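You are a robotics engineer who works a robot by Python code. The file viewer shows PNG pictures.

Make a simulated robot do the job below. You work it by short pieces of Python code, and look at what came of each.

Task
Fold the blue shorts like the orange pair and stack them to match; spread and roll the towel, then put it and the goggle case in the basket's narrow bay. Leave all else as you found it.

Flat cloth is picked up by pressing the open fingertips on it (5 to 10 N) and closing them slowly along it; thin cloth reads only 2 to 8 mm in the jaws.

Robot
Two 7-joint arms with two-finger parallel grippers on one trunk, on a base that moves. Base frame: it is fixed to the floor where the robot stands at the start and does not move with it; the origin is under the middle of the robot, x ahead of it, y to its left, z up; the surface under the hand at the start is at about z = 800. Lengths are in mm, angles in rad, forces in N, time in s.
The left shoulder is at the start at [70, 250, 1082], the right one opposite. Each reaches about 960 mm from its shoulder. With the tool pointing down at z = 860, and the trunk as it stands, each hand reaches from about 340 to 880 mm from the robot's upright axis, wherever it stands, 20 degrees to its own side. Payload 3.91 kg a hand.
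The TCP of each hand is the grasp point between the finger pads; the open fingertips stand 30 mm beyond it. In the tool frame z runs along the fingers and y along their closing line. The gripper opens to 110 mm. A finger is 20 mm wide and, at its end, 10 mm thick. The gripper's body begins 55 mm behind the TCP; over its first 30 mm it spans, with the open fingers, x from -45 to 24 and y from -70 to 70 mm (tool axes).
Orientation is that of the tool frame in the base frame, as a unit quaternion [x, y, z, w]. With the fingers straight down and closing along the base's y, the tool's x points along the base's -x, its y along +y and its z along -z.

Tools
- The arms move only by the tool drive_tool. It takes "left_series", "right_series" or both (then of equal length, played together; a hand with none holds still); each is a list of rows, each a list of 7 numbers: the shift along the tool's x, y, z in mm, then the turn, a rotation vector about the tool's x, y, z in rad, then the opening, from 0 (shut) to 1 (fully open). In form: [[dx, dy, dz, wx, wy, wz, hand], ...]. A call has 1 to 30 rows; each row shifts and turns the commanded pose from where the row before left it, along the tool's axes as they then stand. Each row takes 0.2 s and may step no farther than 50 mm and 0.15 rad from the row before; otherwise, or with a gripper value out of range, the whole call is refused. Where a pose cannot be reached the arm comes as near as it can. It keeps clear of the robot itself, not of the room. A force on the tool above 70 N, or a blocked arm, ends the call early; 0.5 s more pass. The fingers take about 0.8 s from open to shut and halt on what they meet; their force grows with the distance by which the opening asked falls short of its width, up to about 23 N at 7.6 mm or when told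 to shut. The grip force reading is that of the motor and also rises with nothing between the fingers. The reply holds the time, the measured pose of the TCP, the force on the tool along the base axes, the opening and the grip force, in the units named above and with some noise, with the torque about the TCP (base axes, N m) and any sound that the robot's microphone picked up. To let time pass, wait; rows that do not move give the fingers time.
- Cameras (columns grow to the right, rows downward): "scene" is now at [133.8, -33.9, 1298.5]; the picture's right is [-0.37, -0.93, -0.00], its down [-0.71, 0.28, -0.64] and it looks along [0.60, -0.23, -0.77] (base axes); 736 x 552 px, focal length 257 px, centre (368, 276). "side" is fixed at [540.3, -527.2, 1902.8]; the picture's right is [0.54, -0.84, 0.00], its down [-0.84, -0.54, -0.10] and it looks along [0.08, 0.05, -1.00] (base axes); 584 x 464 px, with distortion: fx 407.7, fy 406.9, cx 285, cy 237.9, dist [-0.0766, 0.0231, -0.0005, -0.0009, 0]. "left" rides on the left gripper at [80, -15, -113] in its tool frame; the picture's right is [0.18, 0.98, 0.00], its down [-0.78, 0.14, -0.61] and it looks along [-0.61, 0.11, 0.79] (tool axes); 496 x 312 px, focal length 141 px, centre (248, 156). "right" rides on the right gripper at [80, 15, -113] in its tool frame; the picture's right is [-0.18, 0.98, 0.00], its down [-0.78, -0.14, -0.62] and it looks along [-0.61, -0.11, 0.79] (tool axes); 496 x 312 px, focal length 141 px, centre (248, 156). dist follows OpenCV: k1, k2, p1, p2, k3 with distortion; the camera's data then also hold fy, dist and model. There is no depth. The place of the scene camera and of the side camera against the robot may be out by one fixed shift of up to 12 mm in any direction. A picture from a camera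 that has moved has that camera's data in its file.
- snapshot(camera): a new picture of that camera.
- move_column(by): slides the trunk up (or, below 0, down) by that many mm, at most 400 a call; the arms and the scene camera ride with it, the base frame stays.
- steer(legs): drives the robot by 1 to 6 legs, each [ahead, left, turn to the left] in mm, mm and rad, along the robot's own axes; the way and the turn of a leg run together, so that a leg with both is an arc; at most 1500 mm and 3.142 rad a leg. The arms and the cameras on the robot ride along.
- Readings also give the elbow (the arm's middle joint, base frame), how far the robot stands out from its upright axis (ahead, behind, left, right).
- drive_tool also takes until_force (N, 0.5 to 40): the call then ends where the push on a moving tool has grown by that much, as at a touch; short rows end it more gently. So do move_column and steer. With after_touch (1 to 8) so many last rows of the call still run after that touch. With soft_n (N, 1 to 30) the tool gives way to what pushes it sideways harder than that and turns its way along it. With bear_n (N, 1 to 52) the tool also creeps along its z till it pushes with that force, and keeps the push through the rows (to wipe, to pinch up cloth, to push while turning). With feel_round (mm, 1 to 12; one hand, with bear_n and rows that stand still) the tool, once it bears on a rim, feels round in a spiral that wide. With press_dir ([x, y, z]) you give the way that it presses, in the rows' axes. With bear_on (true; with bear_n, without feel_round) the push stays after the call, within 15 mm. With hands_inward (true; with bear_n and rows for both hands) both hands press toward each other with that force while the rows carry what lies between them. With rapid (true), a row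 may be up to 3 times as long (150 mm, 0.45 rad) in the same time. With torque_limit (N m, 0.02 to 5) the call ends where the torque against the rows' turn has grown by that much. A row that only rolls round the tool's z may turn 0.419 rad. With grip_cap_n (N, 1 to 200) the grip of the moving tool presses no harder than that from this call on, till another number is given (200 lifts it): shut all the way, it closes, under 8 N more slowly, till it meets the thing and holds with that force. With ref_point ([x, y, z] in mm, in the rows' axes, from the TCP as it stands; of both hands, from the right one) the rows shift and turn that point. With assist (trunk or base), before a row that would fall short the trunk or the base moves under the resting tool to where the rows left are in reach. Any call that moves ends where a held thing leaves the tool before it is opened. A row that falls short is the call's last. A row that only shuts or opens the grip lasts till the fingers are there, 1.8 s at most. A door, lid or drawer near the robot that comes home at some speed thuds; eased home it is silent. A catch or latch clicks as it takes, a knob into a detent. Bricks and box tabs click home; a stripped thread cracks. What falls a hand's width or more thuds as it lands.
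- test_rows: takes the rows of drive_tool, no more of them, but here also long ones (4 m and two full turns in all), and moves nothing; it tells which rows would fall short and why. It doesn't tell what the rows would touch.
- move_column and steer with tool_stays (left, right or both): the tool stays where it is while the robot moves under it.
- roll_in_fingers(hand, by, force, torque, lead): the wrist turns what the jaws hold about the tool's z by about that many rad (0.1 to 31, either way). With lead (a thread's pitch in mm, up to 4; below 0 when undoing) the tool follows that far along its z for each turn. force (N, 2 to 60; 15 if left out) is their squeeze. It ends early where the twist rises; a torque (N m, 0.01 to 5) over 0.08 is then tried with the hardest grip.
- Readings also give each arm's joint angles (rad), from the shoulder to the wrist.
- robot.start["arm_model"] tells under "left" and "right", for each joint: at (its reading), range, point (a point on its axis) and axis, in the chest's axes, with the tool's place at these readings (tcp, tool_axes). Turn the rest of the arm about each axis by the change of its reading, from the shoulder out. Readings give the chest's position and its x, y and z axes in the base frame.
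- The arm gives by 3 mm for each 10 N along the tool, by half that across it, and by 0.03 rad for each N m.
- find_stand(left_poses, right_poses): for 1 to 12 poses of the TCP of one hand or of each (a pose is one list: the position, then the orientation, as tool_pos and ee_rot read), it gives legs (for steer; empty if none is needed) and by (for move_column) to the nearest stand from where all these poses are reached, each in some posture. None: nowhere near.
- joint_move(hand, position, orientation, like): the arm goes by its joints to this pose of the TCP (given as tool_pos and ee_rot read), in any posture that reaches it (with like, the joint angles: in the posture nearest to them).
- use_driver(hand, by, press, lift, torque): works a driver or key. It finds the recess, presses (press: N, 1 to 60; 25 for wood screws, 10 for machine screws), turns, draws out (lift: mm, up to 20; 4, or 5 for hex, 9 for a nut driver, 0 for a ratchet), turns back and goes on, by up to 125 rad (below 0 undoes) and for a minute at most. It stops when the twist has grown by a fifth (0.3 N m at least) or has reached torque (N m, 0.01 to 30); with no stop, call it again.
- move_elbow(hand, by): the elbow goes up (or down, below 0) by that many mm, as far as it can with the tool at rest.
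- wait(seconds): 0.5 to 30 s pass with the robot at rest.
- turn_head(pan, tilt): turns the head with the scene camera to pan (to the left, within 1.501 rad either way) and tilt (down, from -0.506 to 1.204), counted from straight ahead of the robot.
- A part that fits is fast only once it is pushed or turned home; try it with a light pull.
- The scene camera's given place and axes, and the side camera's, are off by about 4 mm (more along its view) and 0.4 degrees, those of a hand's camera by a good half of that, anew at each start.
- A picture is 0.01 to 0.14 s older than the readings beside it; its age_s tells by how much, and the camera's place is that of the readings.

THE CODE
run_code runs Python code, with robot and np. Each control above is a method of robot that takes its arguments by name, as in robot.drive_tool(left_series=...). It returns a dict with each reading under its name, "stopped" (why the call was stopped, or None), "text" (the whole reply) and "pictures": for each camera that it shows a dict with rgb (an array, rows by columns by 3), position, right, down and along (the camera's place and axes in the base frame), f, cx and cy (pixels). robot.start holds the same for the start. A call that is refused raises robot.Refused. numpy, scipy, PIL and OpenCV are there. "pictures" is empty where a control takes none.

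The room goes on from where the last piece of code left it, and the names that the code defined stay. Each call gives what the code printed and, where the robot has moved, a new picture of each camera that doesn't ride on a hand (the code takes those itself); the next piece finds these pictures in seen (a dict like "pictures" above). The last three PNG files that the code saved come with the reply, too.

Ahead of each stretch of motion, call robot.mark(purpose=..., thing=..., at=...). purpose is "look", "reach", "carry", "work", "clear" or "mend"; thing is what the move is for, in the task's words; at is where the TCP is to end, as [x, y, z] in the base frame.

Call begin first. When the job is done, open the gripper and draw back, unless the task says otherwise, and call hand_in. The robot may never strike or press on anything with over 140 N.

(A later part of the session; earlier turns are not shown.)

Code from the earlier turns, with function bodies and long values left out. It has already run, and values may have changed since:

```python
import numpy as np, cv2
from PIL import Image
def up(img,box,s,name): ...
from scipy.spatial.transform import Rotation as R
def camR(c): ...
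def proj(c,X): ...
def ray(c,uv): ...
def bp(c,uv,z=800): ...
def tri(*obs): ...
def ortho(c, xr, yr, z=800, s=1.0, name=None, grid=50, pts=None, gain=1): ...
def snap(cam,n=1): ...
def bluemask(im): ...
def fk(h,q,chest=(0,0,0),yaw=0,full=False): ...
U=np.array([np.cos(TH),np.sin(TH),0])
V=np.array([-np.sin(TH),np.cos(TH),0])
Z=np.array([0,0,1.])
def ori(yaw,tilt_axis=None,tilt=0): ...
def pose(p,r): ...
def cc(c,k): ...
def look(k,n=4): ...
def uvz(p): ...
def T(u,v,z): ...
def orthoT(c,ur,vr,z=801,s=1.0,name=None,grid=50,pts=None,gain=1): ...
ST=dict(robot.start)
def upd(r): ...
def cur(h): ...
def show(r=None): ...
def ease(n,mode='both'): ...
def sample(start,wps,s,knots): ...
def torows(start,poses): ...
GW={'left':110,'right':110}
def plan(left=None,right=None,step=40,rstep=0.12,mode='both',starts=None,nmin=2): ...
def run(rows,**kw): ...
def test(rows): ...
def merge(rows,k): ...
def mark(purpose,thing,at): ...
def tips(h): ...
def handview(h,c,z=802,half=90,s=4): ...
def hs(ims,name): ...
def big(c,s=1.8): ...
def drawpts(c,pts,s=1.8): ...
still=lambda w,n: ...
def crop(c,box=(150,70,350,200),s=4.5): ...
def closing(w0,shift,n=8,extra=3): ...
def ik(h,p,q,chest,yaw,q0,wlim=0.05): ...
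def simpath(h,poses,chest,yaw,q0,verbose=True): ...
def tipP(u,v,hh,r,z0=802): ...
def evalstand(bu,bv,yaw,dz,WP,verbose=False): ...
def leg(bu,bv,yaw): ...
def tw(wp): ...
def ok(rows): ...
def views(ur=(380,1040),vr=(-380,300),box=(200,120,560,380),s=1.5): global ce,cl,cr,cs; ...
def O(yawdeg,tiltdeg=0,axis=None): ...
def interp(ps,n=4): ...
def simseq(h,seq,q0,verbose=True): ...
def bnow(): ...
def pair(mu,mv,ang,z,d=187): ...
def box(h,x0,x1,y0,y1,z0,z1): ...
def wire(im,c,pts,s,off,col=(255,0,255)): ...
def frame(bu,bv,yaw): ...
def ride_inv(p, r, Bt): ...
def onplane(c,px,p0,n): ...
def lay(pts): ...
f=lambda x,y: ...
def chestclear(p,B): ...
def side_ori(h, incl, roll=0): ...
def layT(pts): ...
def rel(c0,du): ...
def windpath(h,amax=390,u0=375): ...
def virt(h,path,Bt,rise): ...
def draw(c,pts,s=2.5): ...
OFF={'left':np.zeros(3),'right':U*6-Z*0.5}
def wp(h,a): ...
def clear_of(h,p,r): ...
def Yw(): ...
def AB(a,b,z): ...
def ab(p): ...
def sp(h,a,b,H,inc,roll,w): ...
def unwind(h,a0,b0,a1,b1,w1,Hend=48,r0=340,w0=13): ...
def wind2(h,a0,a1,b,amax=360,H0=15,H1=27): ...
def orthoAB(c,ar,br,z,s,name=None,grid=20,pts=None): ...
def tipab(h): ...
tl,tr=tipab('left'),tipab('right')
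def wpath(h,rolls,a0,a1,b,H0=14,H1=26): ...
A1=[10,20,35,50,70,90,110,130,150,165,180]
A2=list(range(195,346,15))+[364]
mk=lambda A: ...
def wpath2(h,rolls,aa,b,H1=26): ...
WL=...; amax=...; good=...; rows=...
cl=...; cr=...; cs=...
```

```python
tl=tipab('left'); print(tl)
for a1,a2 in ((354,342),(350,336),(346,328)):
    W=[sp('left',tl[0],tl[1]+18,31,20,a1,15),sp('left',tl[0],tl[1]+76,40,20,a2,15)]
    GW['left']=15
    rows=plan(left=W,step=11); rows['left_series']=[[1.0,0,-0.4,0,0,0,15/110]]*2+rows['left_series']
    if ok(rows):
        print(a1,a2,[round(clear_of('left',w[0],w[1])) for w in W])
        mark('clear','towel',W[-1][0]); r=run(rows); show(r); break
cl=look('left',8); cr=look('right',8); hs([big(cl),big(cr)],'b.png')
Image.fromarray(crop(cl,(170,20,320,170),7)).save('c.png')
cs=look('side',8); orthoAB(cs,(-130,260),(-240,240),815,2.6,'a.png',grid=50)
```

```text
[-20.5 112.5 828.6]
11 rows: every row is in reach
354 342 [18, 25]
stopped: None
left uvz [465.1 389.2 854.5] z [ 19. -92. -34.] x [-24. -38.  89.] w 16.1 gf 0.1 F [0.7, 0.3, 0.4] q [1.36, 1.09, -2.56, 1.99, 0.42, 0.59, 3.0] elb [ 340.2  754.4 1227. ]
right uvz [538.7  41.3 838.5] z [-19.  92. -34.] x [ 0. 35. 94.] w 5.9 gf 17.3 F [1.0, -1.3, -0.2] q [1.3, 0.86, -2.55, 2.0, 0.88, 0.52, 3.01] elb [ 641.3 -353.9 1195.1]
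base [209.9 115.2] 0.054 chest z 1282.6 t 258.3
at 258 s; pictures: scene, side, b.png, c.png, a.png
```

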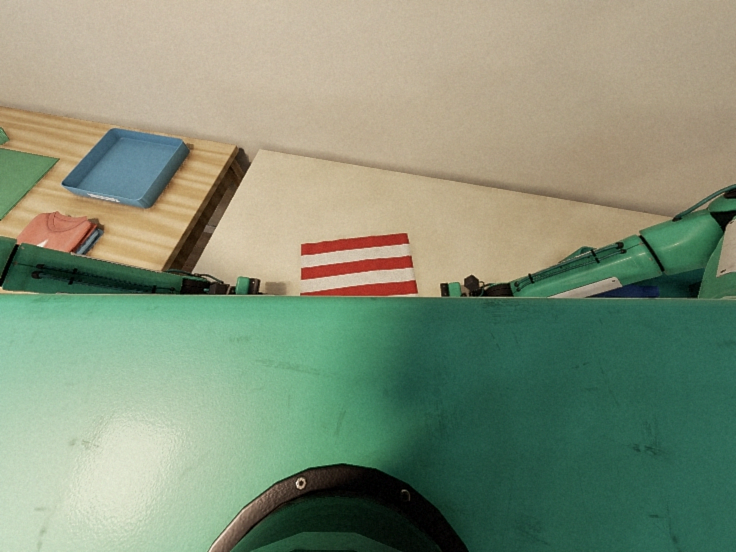

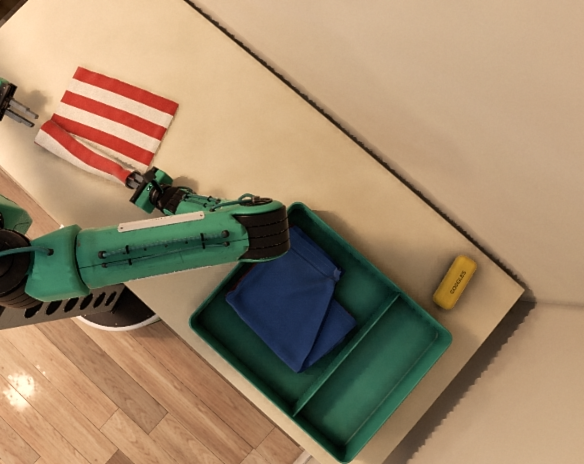

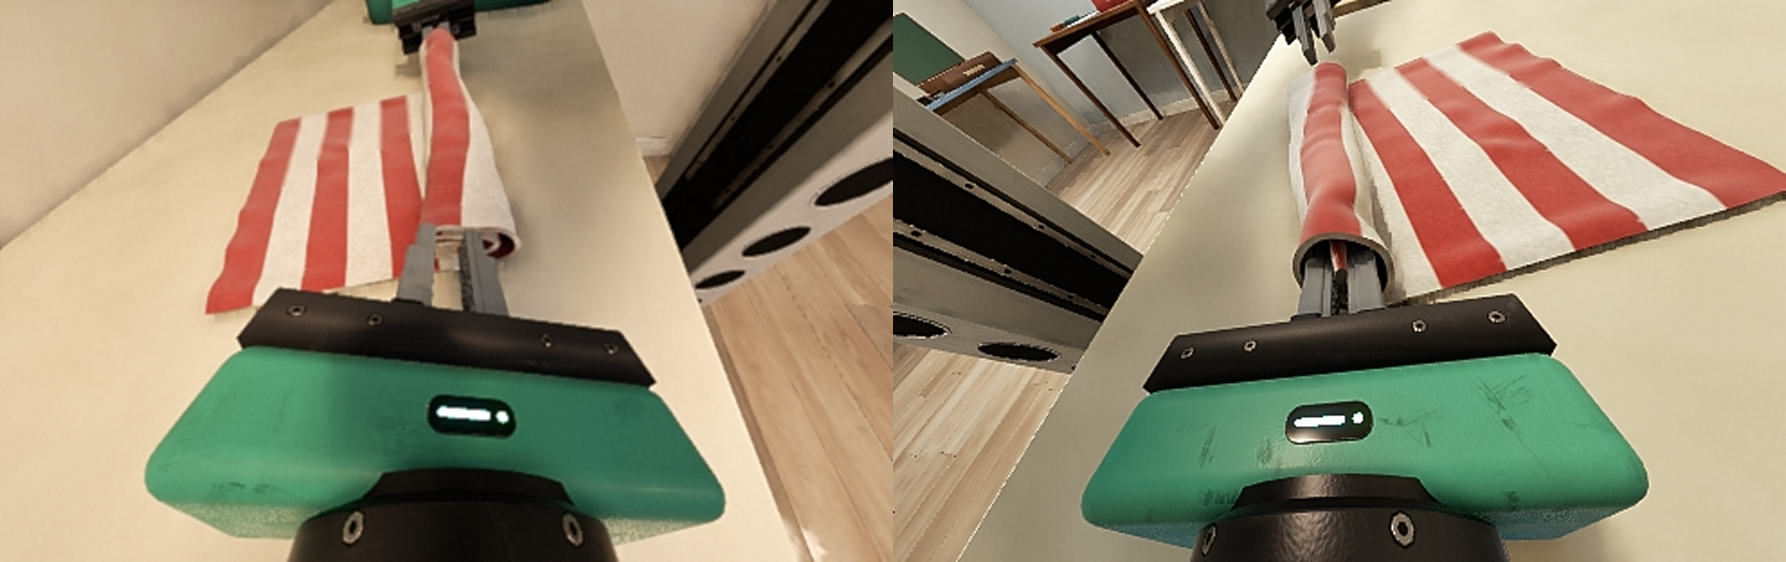

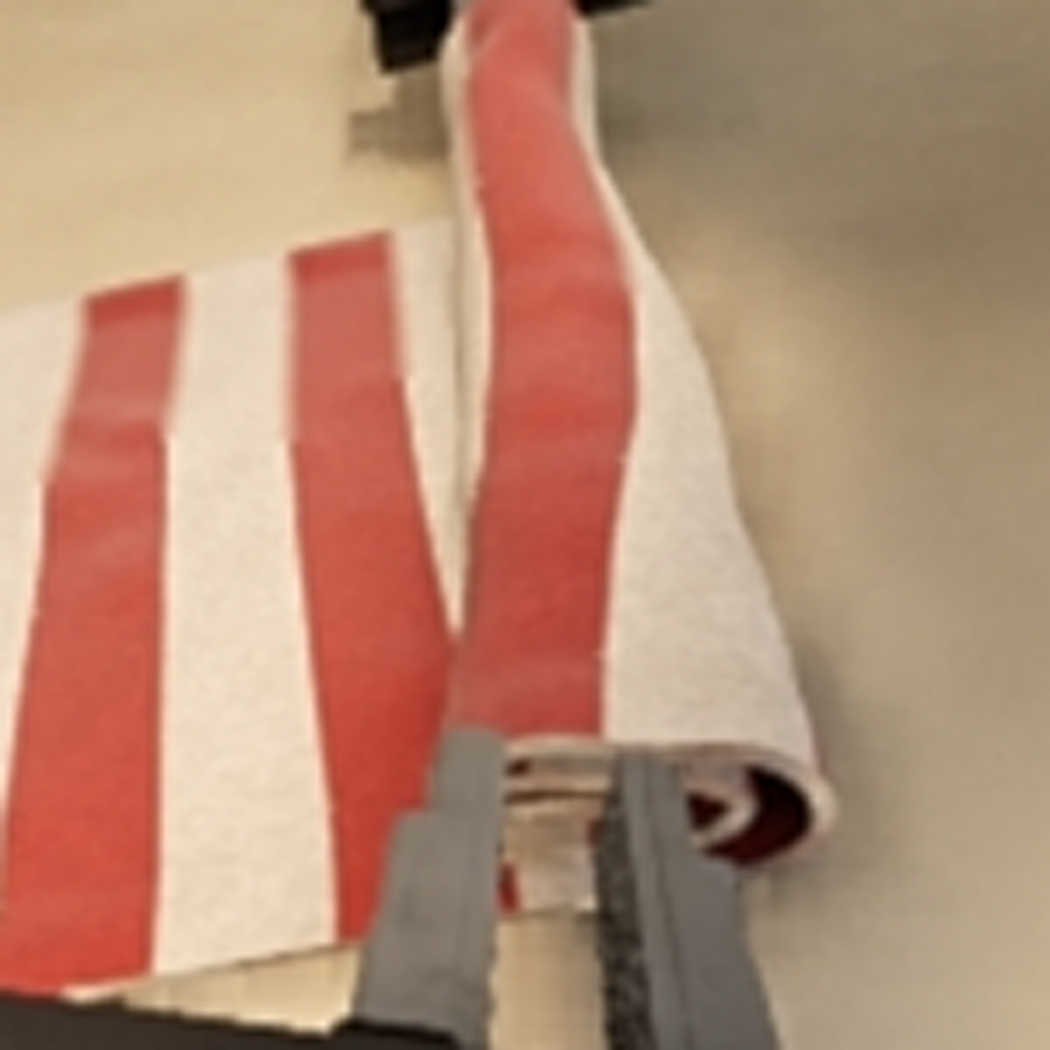

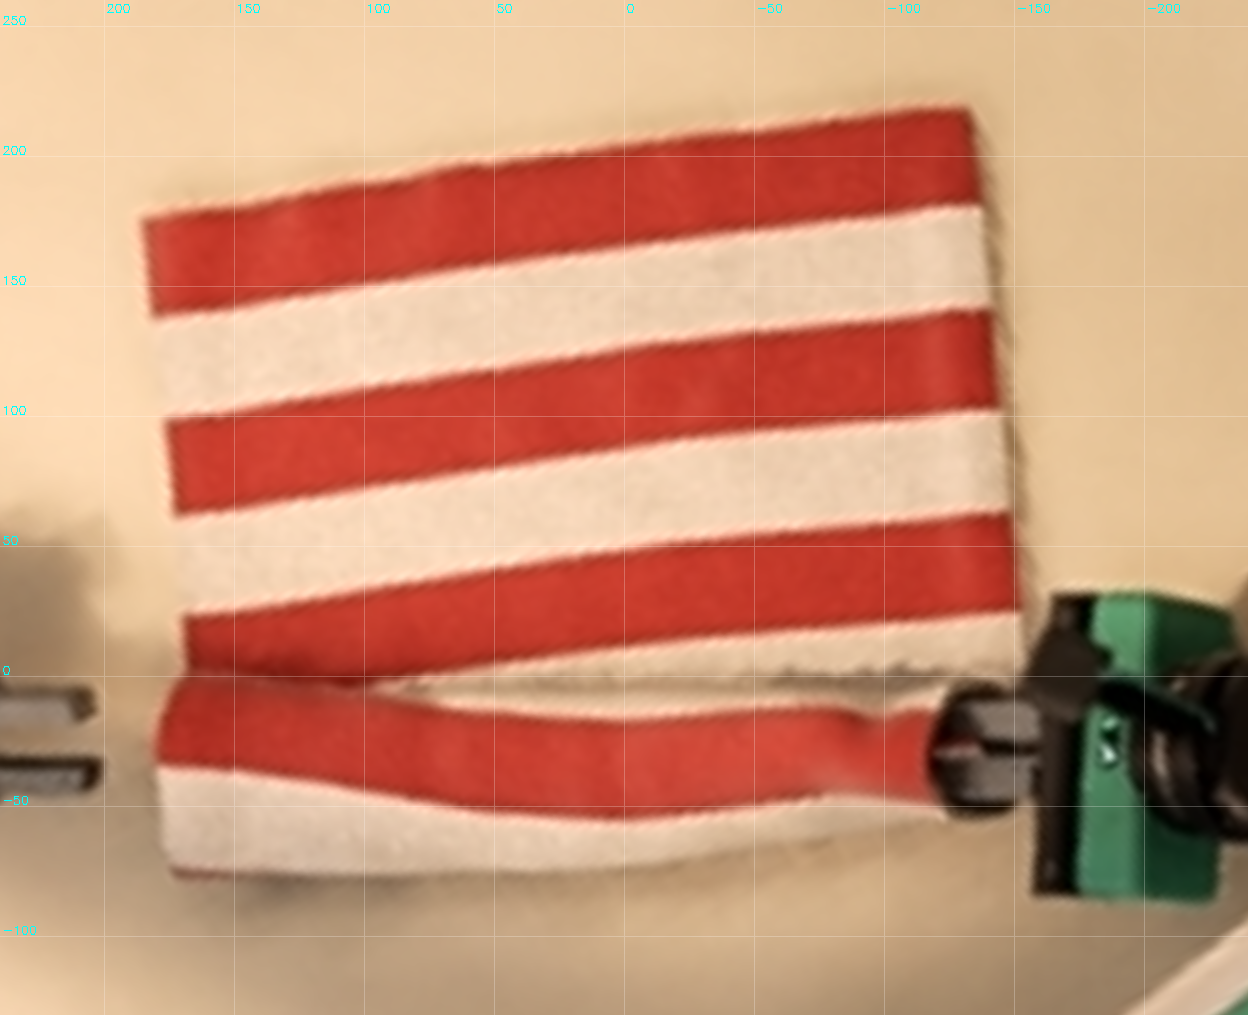

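```python
o=uvz(AB(10,14.5,0)); TF={'o':(o[0],o[1]),'ang':18.7}; print(TF)
OFF['right']=Yw().apply(U)*6.5-Z*0.5
tl,tr=tipab('left'),tipab('right'); print(tl,tr)
WL=unwind('left',tl[0],tl[1],-30,110,96,r0=342,w0=15,Hend=56)
WL[0]=(cur('left')[0]+Z*20,R.from_euler('z',12.5,degrees=True)*side_ori('left',18,320),15)
print([round(clear_of('left',w[0],w[1])) for w in WL])
print(robot.test_rows(left_series=torows(cur('left'),WL+[sp('left',-50,110,14,24,0,0)]+wind2('left',-50,-10,110,amax=366)))['text'][:200])
WR=[(cur('right')[0]+Z*30,R.from_euler('z',12,degrees=True)*side_ori('right',18,320),15)]+unwind('right',-55,170,-40,100,96,r0=322)[2:]
print(robot.test_rows(right_series=torows(cur('right'),WR+[sp('right',-50,100,14,24,0,0)]+wind2('right',-50,-10,100,amax=366)))['text'][:200])
rows=plan(left=WL,rstep=0.128)
if ok(rows):
    mark('reach','towel',WL[-1][0]); r=run(rows); show(r)
    cl=look('left',8); cr=look('right'); hs([big(cl),big(cr)],'b.png')
    hs([orthoAB(cl,(-130,90),(-40,180),805,3.6,pts=[ab(t) for t in tips('left')]),orthoAB(cl,(-130,90),(-40,180),822,3.6,pts=[ab(t) for t in tips('left')])],'a.png')
```

```text
{'o': (np.float64(536.7522849732309), np.float64(198.4179303476469)), 'ang': 18.7}
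[-10.1 175.7 844.2] [ -51.6 -121.5  828.8]
[36, 47, 60, 46, 33, 31, 64, 57, 56, 50]
every row is in reach
right hand would fall short: row 21 (row 21: joint 3, 7 at its end (1 is at the shoulder); short by 6.0 mm and 0.244 rad; another posture of the arm reaches the last pose; with assist the robot looks 
47 rows: every row is in reach
stopped: None
left uvz [465.4 318.2 870.2] z [ 30. -87. -40.] x [ 13. -38.  91.] w 96.0 gf 0.1 F [0.4, -0.4, 0.5] q [0.34, 1.19, -1.35, 2.17, -0.86, 0.25, -1.79] elb [ 212.4  742.5 1127. ]
right uvz [538.8  41.2 838.5] z [-19.  92. -34.] x [ 0. 35. 94.] w 5.9 gf 18.1 F [1.0, -1.1, -0.4] q [1.3, 0.86, -2.55, 2.0, 0.88, 0.52, 3.01] elb [ 641.1 -353.2 1194.9]
base [209.9 115.2] 0.054 chest z 1282.6 t 268.6
at 269 s; pictures: scene, side, b.png, a.png
```

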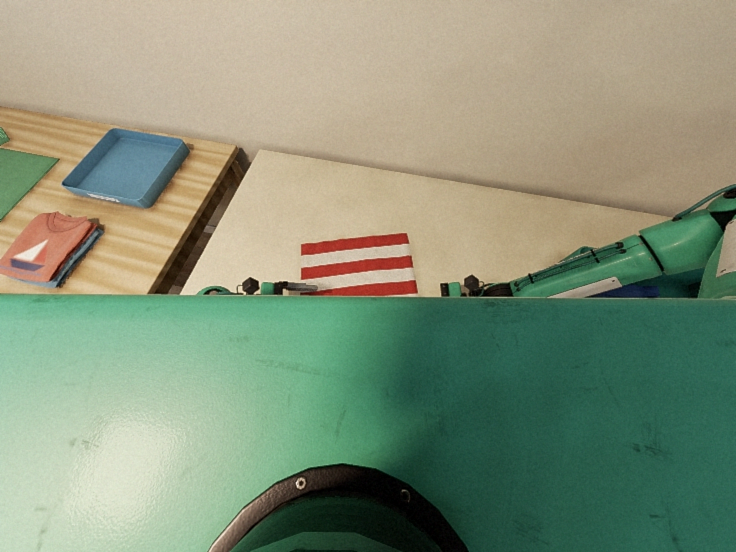

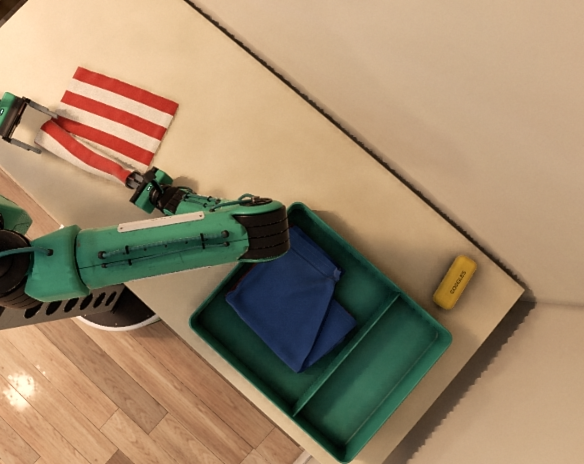

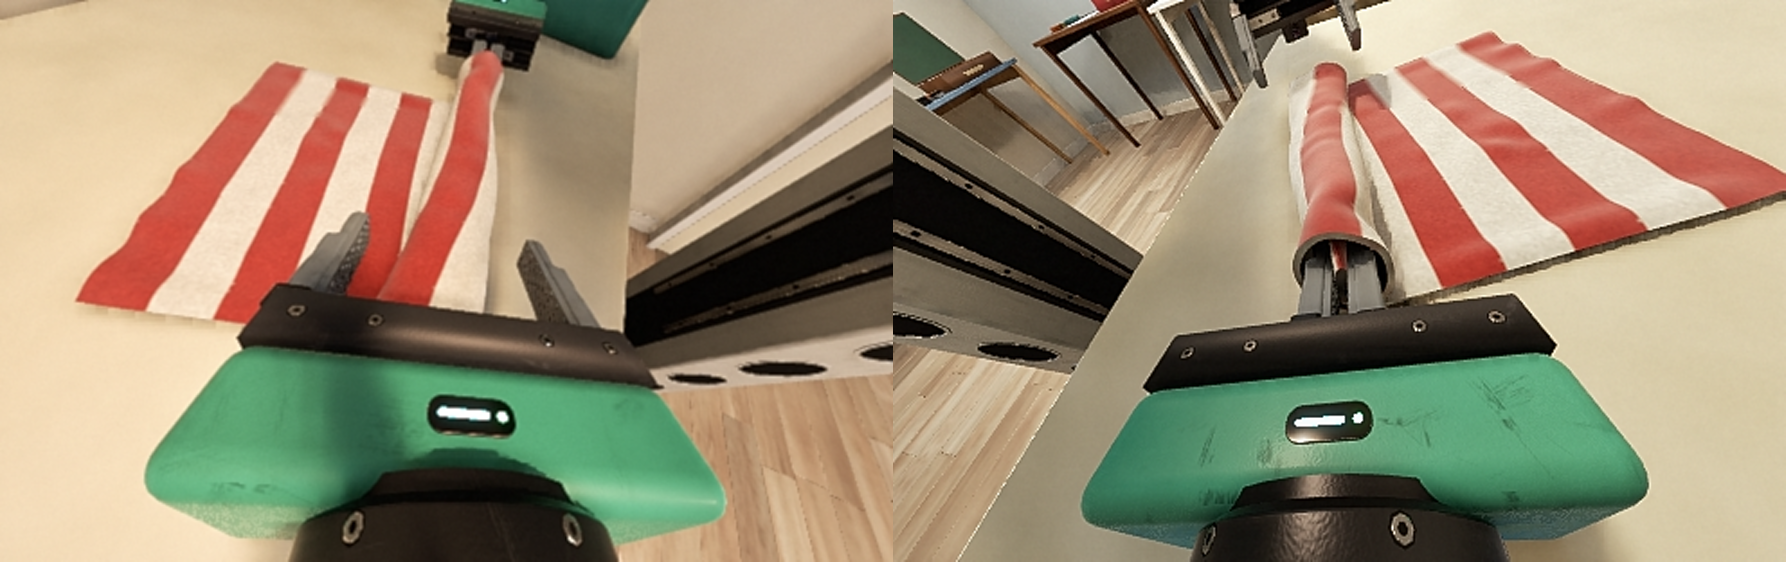

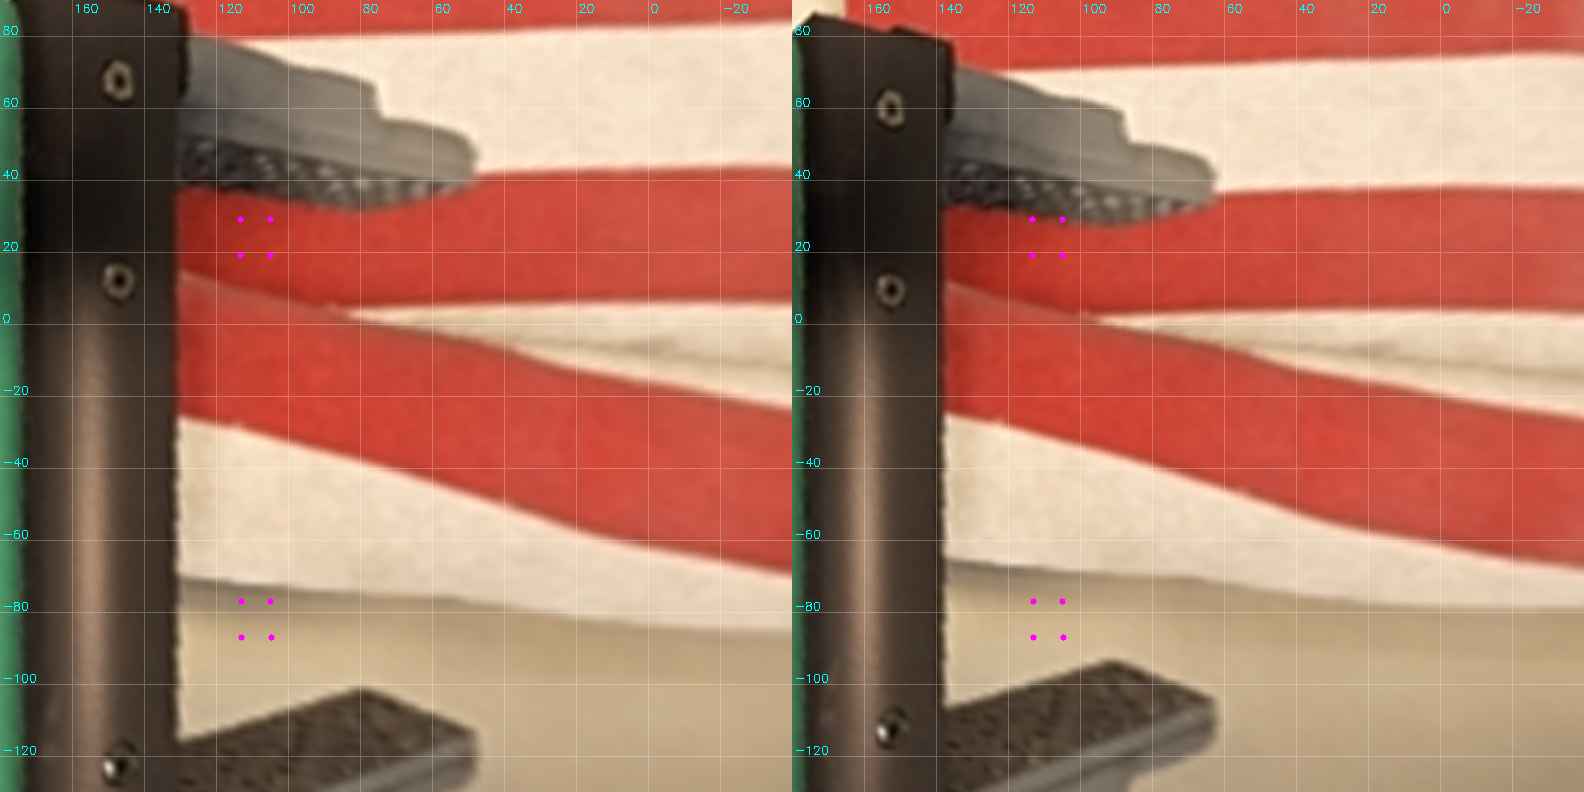

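```python
mark('work','towel',sp('left',-54,110,13.5,24,0,0)[0])
r=run(plan(left=[sp('left',-27,110,13.5,24,0,96)],step=12)); print(ST['left_force'],tipab('left'))
rows=plan(left=[sp('left',-52,110,13.5,24,0,46),sp('left',-54,110,14,24,0,14)],step=4.5)
rows['left_series']+=still(0,1)
# spread the last closing over more rows
A=np.array(rows['left_series']); print(np.round(A[:,6]*110))
rows1=plan(left=[sp('left',-52,110,13.5,24,0,46)],step=4.5); r=run(rows1)
cl=look('left',4); im1=big(cl)
rows2=plan(left=[sp('left',-54,110,14,24,0,14)],nmin=6); rows2['left_series']+=still(0,1); r=run(rows2); show(r)
cl=look('left',8); cr=look('right',8); hs([im1,big(cl)],'b.png'); hs([big(cr)],'c.png')
cs=look('side',8); orthoAB(cs,(-130,230),(-240,240),808,2.6,'a.png',grid=50)
```

```text
[0.3, -0.3, 0.5] [-27.6 110.3 815.7]
[94. 88. 79. 69. 59. 50. 29. 14.  0.]
stopped: None
left uvz [441.8 310.9 827.9] z [ 30. -86. -41.] x [ 13. -39.  91.] w 23.0 gf 22.2 F [1.2, -0.3, 1.7] q [0.18, 1.13, -1.27, 2.1, -0.81, 0.26, -1.94] elb [ 193.3  728.3 1099. ]
right uvz [538.7  41.2 838.5] z [-19.  92. -34.] x [ 0. 35. 94.] w 5.9 gf 17.5 F [1.0, -1.1, -0.4] q [1.3, 0.86, -2.55, 2.0, 0.88, 0.52, 3.01] elb [ 641.1 -353.2 1194.9]
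base [209.9 115.2] 0.053 chest z 1282.6 t 278.9
at 279 s; pictures: scene, side, b.png, c.png, a.png
```

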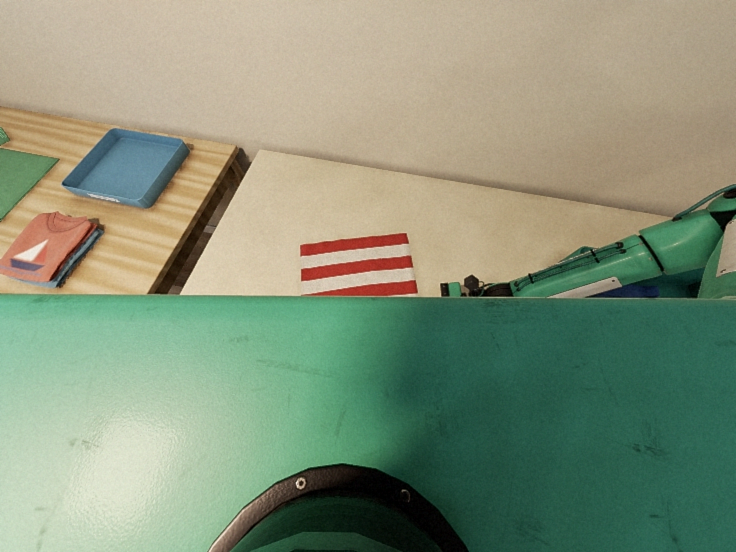

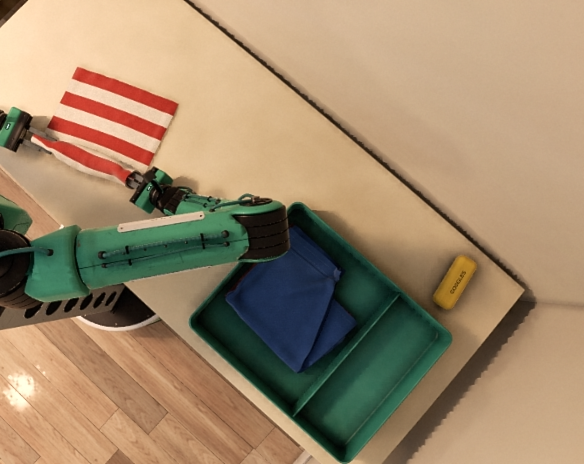

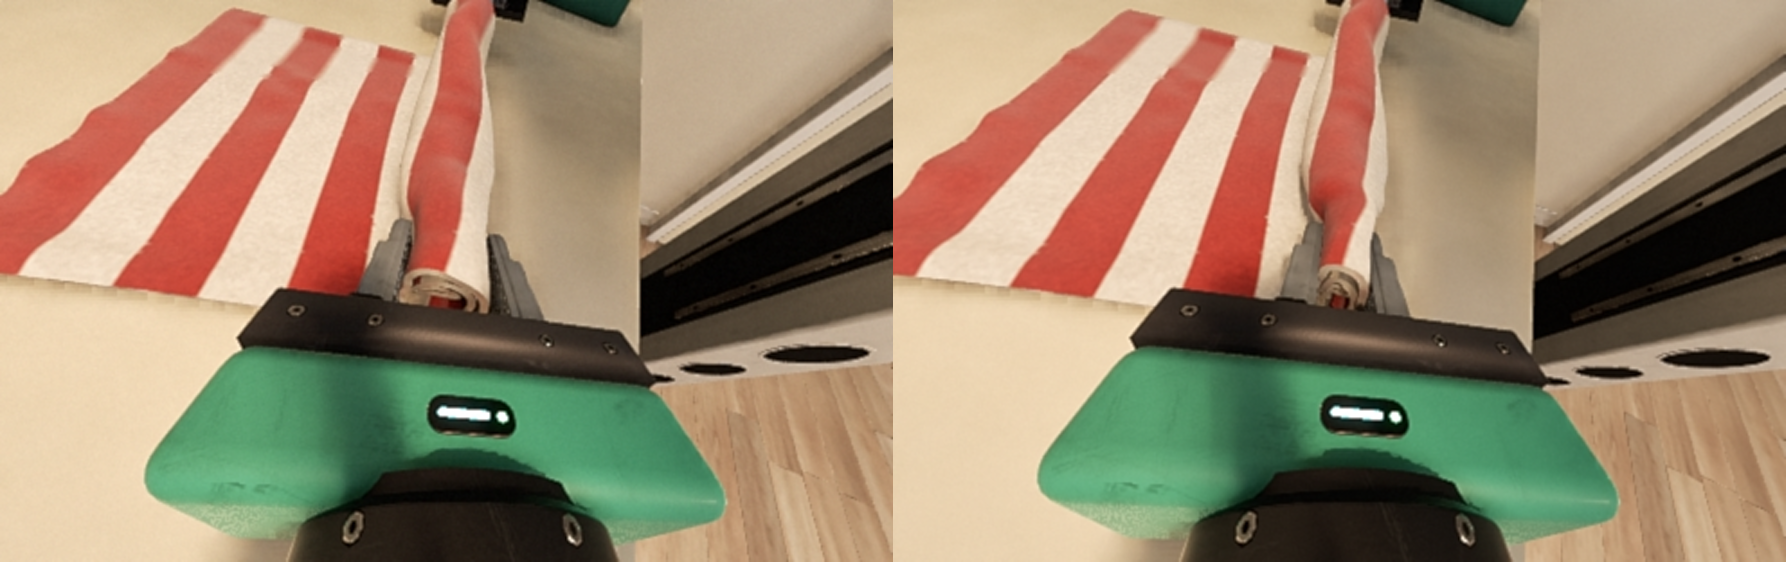

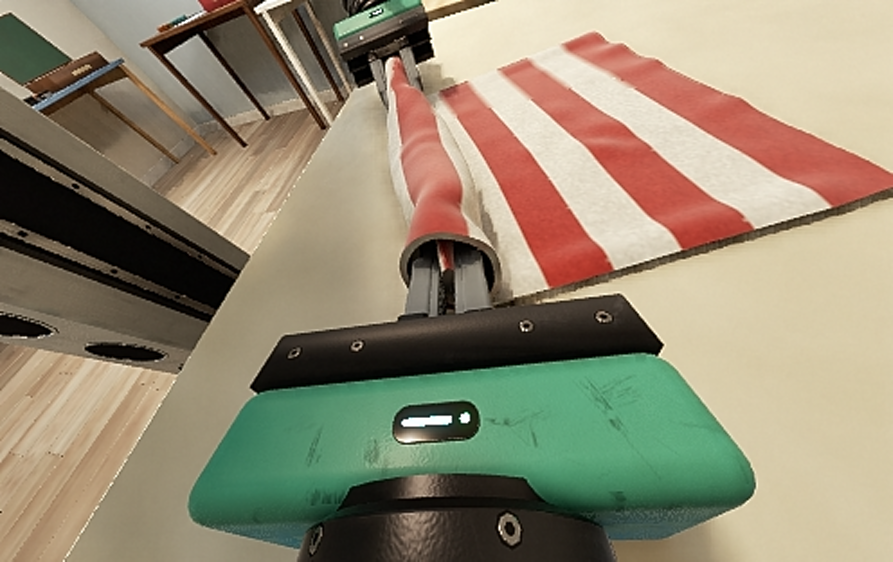

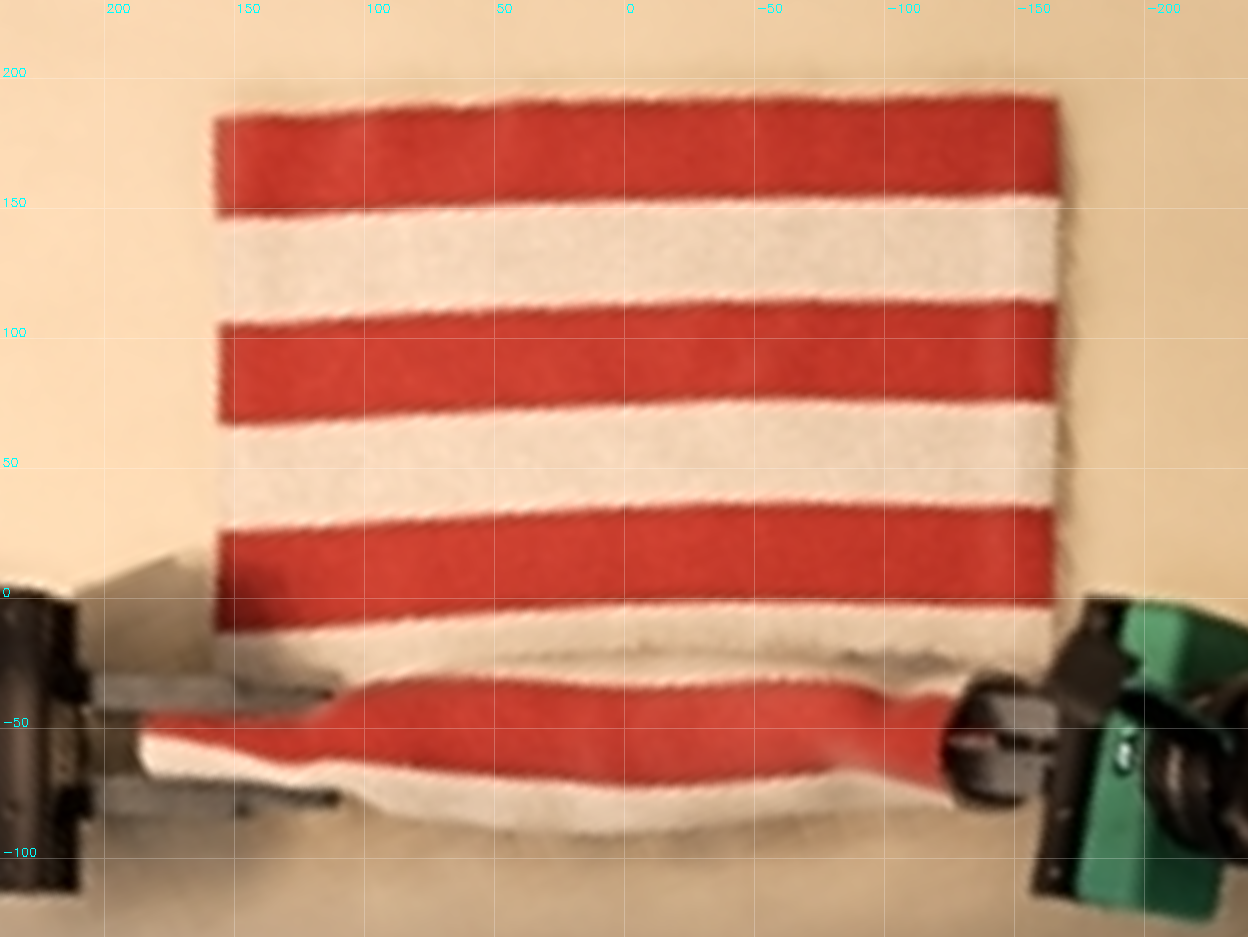

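```python
Yo=R.from_euler('z',11.9,degrees=True); p,q,_=cur('right')
for a1,a2 in ((355,343),(350,336),(346,328)):
    W=[(p+Z*4-Yo.apply(V)*16,Yo*side_ori('right',20,a1),13),(p+Z*13-Yo.apply(V)*66,Yo*side_ori('right',20,a2),13)]
    GW['right']=13
    rows=plan(right=W,step=11); rows['right_series']=[[1.0,0,-0.4,0,0,0,13/110]]*2+rows['right_series']
    if ok(rows):
        print(a1,a2,[round(clear_of('right',w[0],w[1])) for w in W])
        mark('clear','towel',W[-1][0]); r=run(rows); show(r); break
cl=look('left',8); cr=look('right',8); hs([big(cl),big(cr)],'b.png')
Image.fromarray(crop(cr,(170,20,320,170),7)).save('c.png')
cs=look('side',8); orthoAB(cs,(-130,230),(-240,240),808,2.6,'a.png',grid=50)
```

```text
10 rows: every row is in reach
355 343 [17, 25]
stopped: None
left uvz [441.8 310.7 828. ] z [ 30. -86. -41.] x [ 13. -39.  91.] w 23.0 gf 22.1 F [1.3, 0.0, 1.5] q [0.18, 1.13, -1.27, 2.1, -0.81, 0.26, -1.94] elb [ 194.3  728.5 1099.2]
right uvz [552.  -23.8 853.5] z [-19.  92. -34.] x [-35.  26.  90.] w 13.0 gf 0.1 F [1.3, -1.3, -0.6] q [1.36, 1.06, -2.56, 2.0, 0.5, 0.57, 2.96] elb [ 593.6 -411.9 1223. ]
base [209.9 115.2] 0.053 chest z 1281.9 t 281.5
at 281 s; pictures: scene, side, b.png, c.png, a.png
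```

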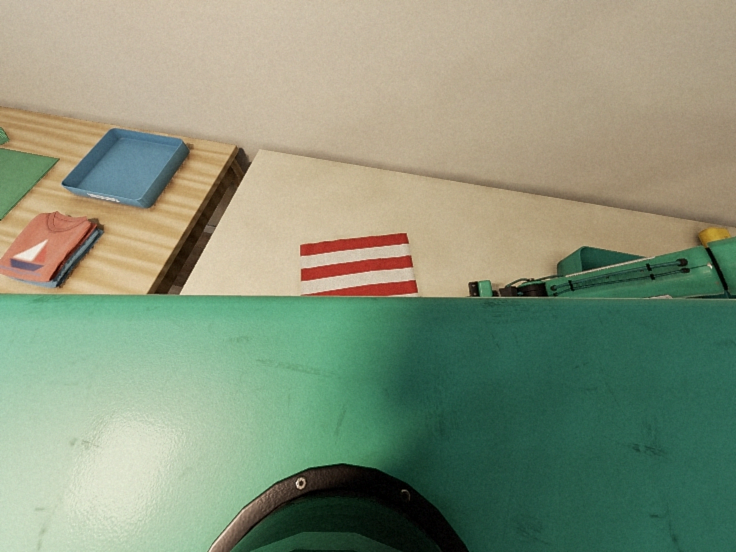

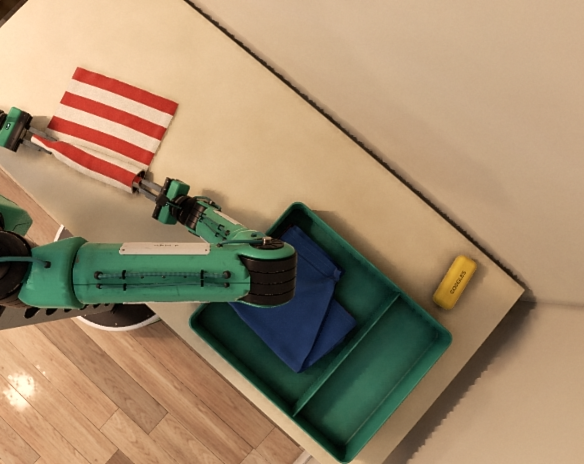

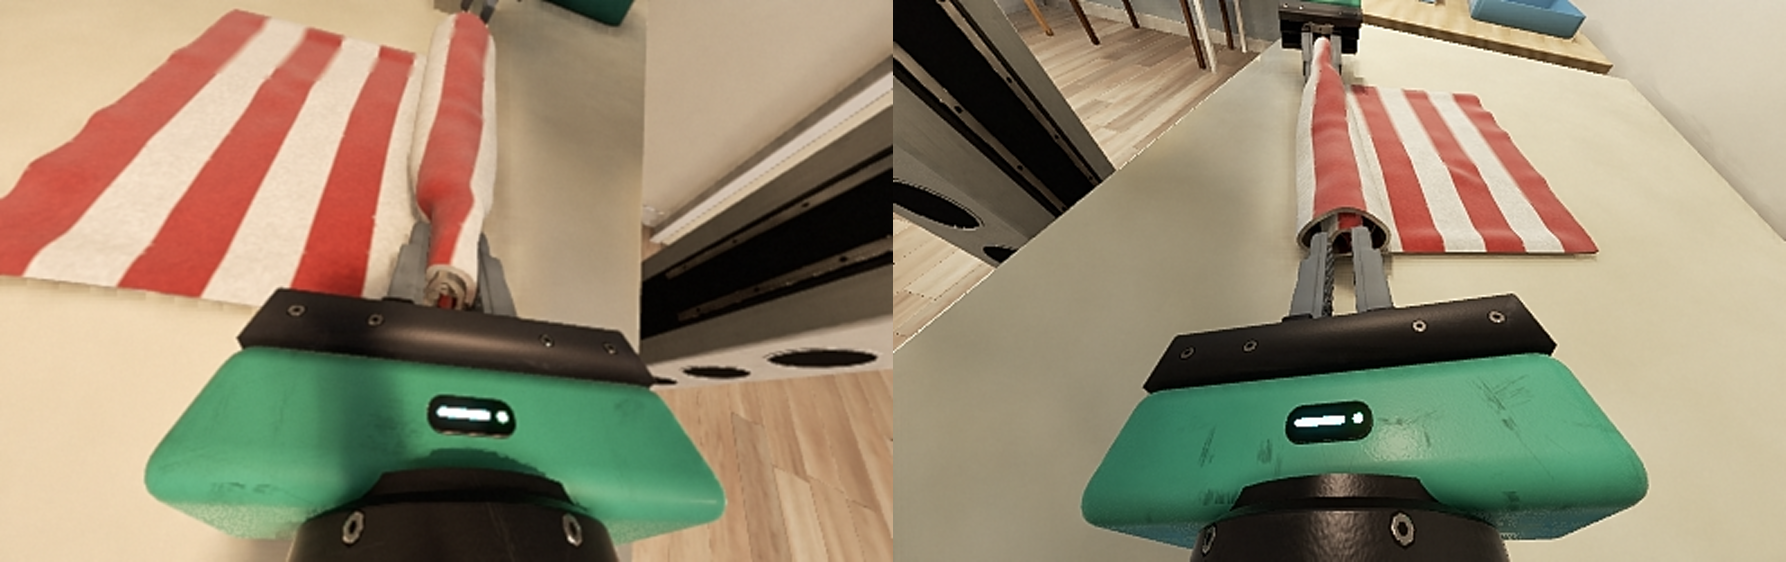

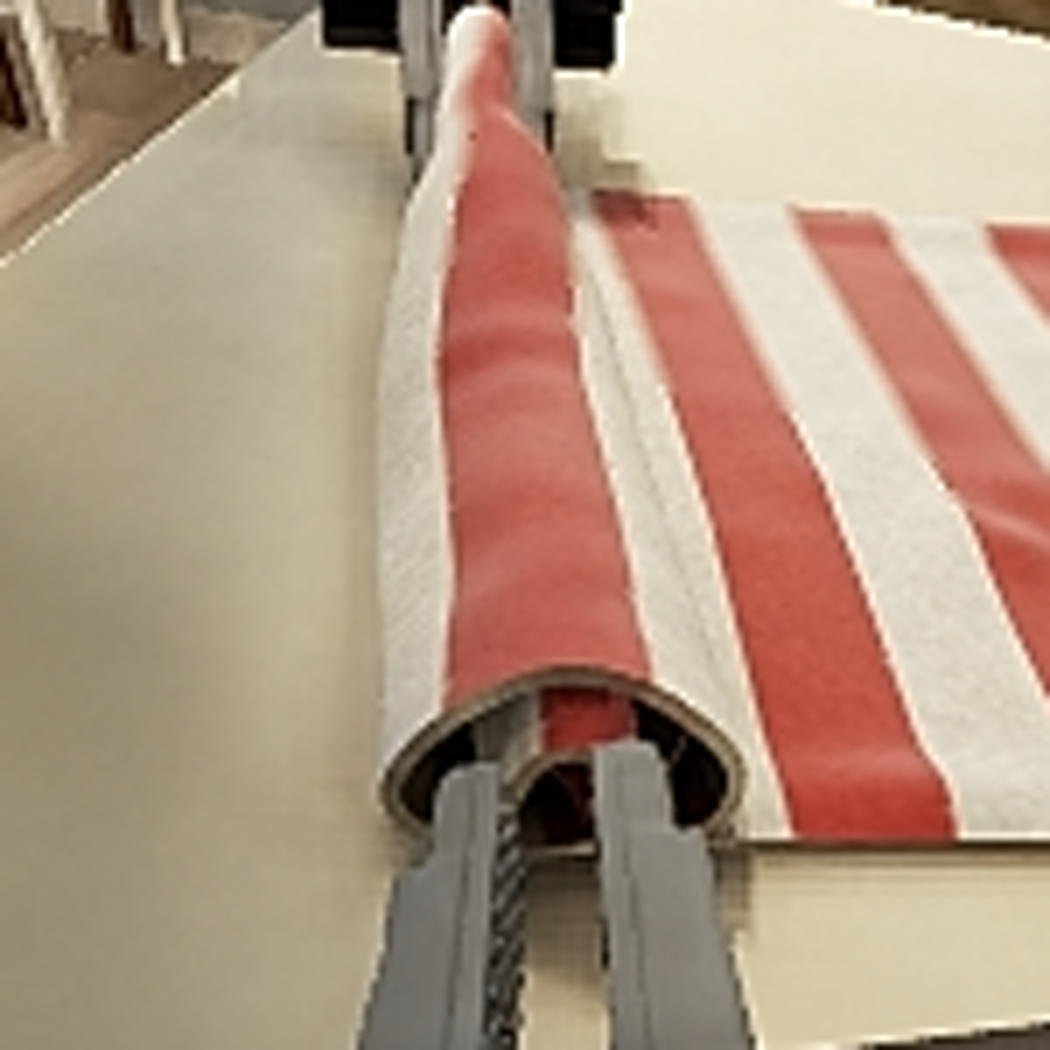

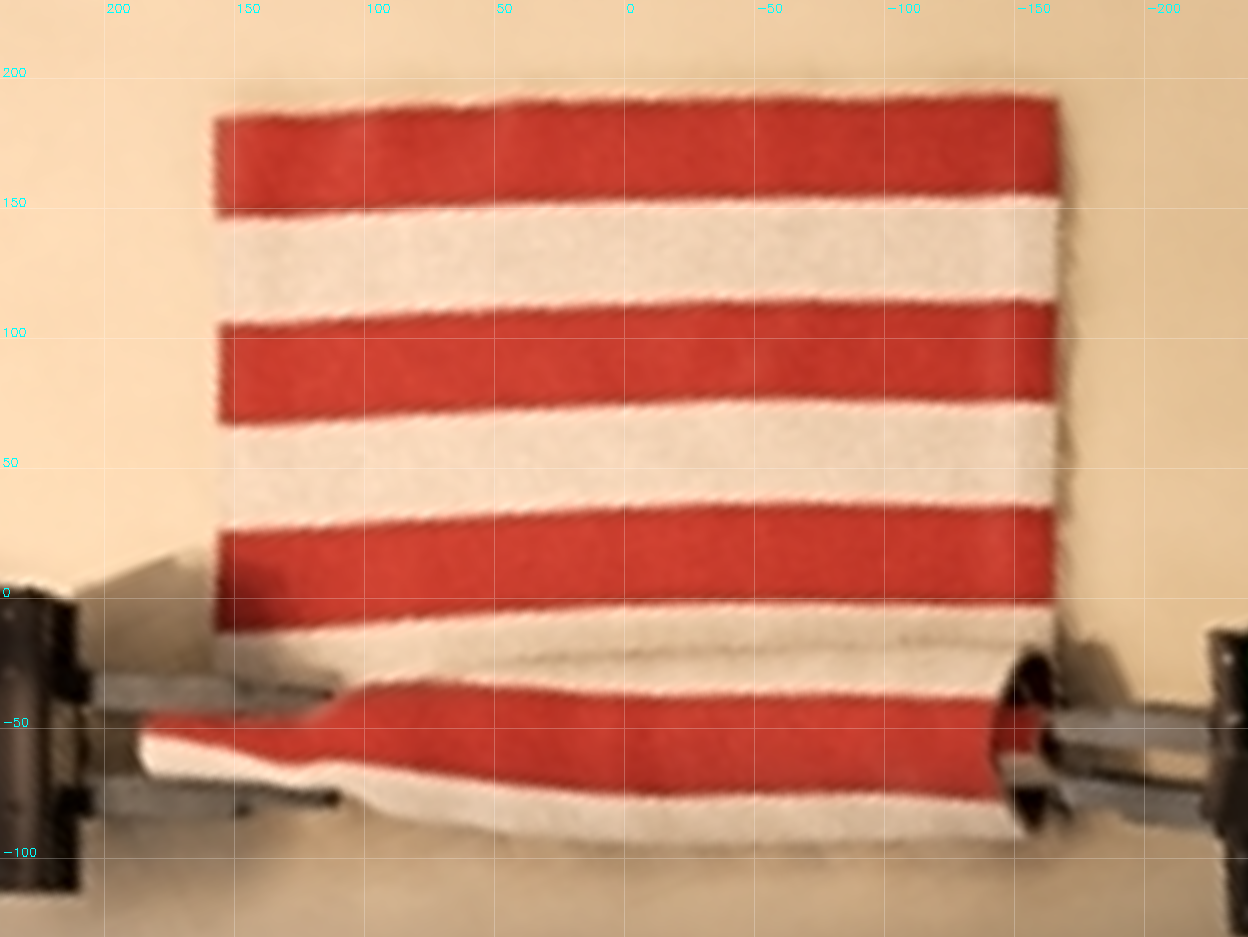

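```python
tr=tipab('right'); print(tr)
WR=unwind('right',tr[0],-tr[1]+6,-51,104,92,r0=343,Hend=62)
WR[0]=(cur('right')[0]+Z*18-Yo.apply(V)*10,R.from_euler('z',12.5,degrees=True)*side_ori('right',18,320),13)
print([round(clear_of('right',w[0],w[1])) for w in WR])
rows=plan(right=WR,rstep=0.128)
if ok(rows):
    mark('reach','towel',WR[-1][0]); r=run(rows); show(r)
    cl=look('left'); cr=look('right',8); hs([big(cl),big(cr)],'b.png')
    hs([orthoAB(cr,(-130,90),(-180,40),805,3.6,pts=[ab(t) for t in tips('right')]),orthoAB(cr,(-130,90),(-180,40),822,3.6,pts=[ab(t) for t in tips('right')])],'a.png')
```

```text
[ -59.7 -187.5  843.7]
[33, 46, 60, 45, 33, 30, 64, 56, 55, 56]
48 rows: every row is in reach
stopped: None
left uvz [441.9 310.9 827.9] z [ 30. -86. -41.] x [ 13. -39.  91.] w 23.0 gf 22.4 F [0.9, -0.3, 1.6] q [0.18, 1.13, -1.27, 2.1, -0.82, 0.26, -1.94] elb [ 194.5  728.3 1097.7]
right uvz [536.2  60.1 876.3] z [-30.  87. -40.] x [-13.  38.  91.] w 91.9 gf 0.0 F [0.9, -0.9, 0.2] q [0.45, 1.08, -1.31, 2.1, -1.06, 0.54, -1.58] elb [ 493.7 -432.1 1097.9]
base [209.9 115.2] 0.053 chest z 1281.5 t 291.7
at 292 s; pictures: scene, side, b.png, a.png
```

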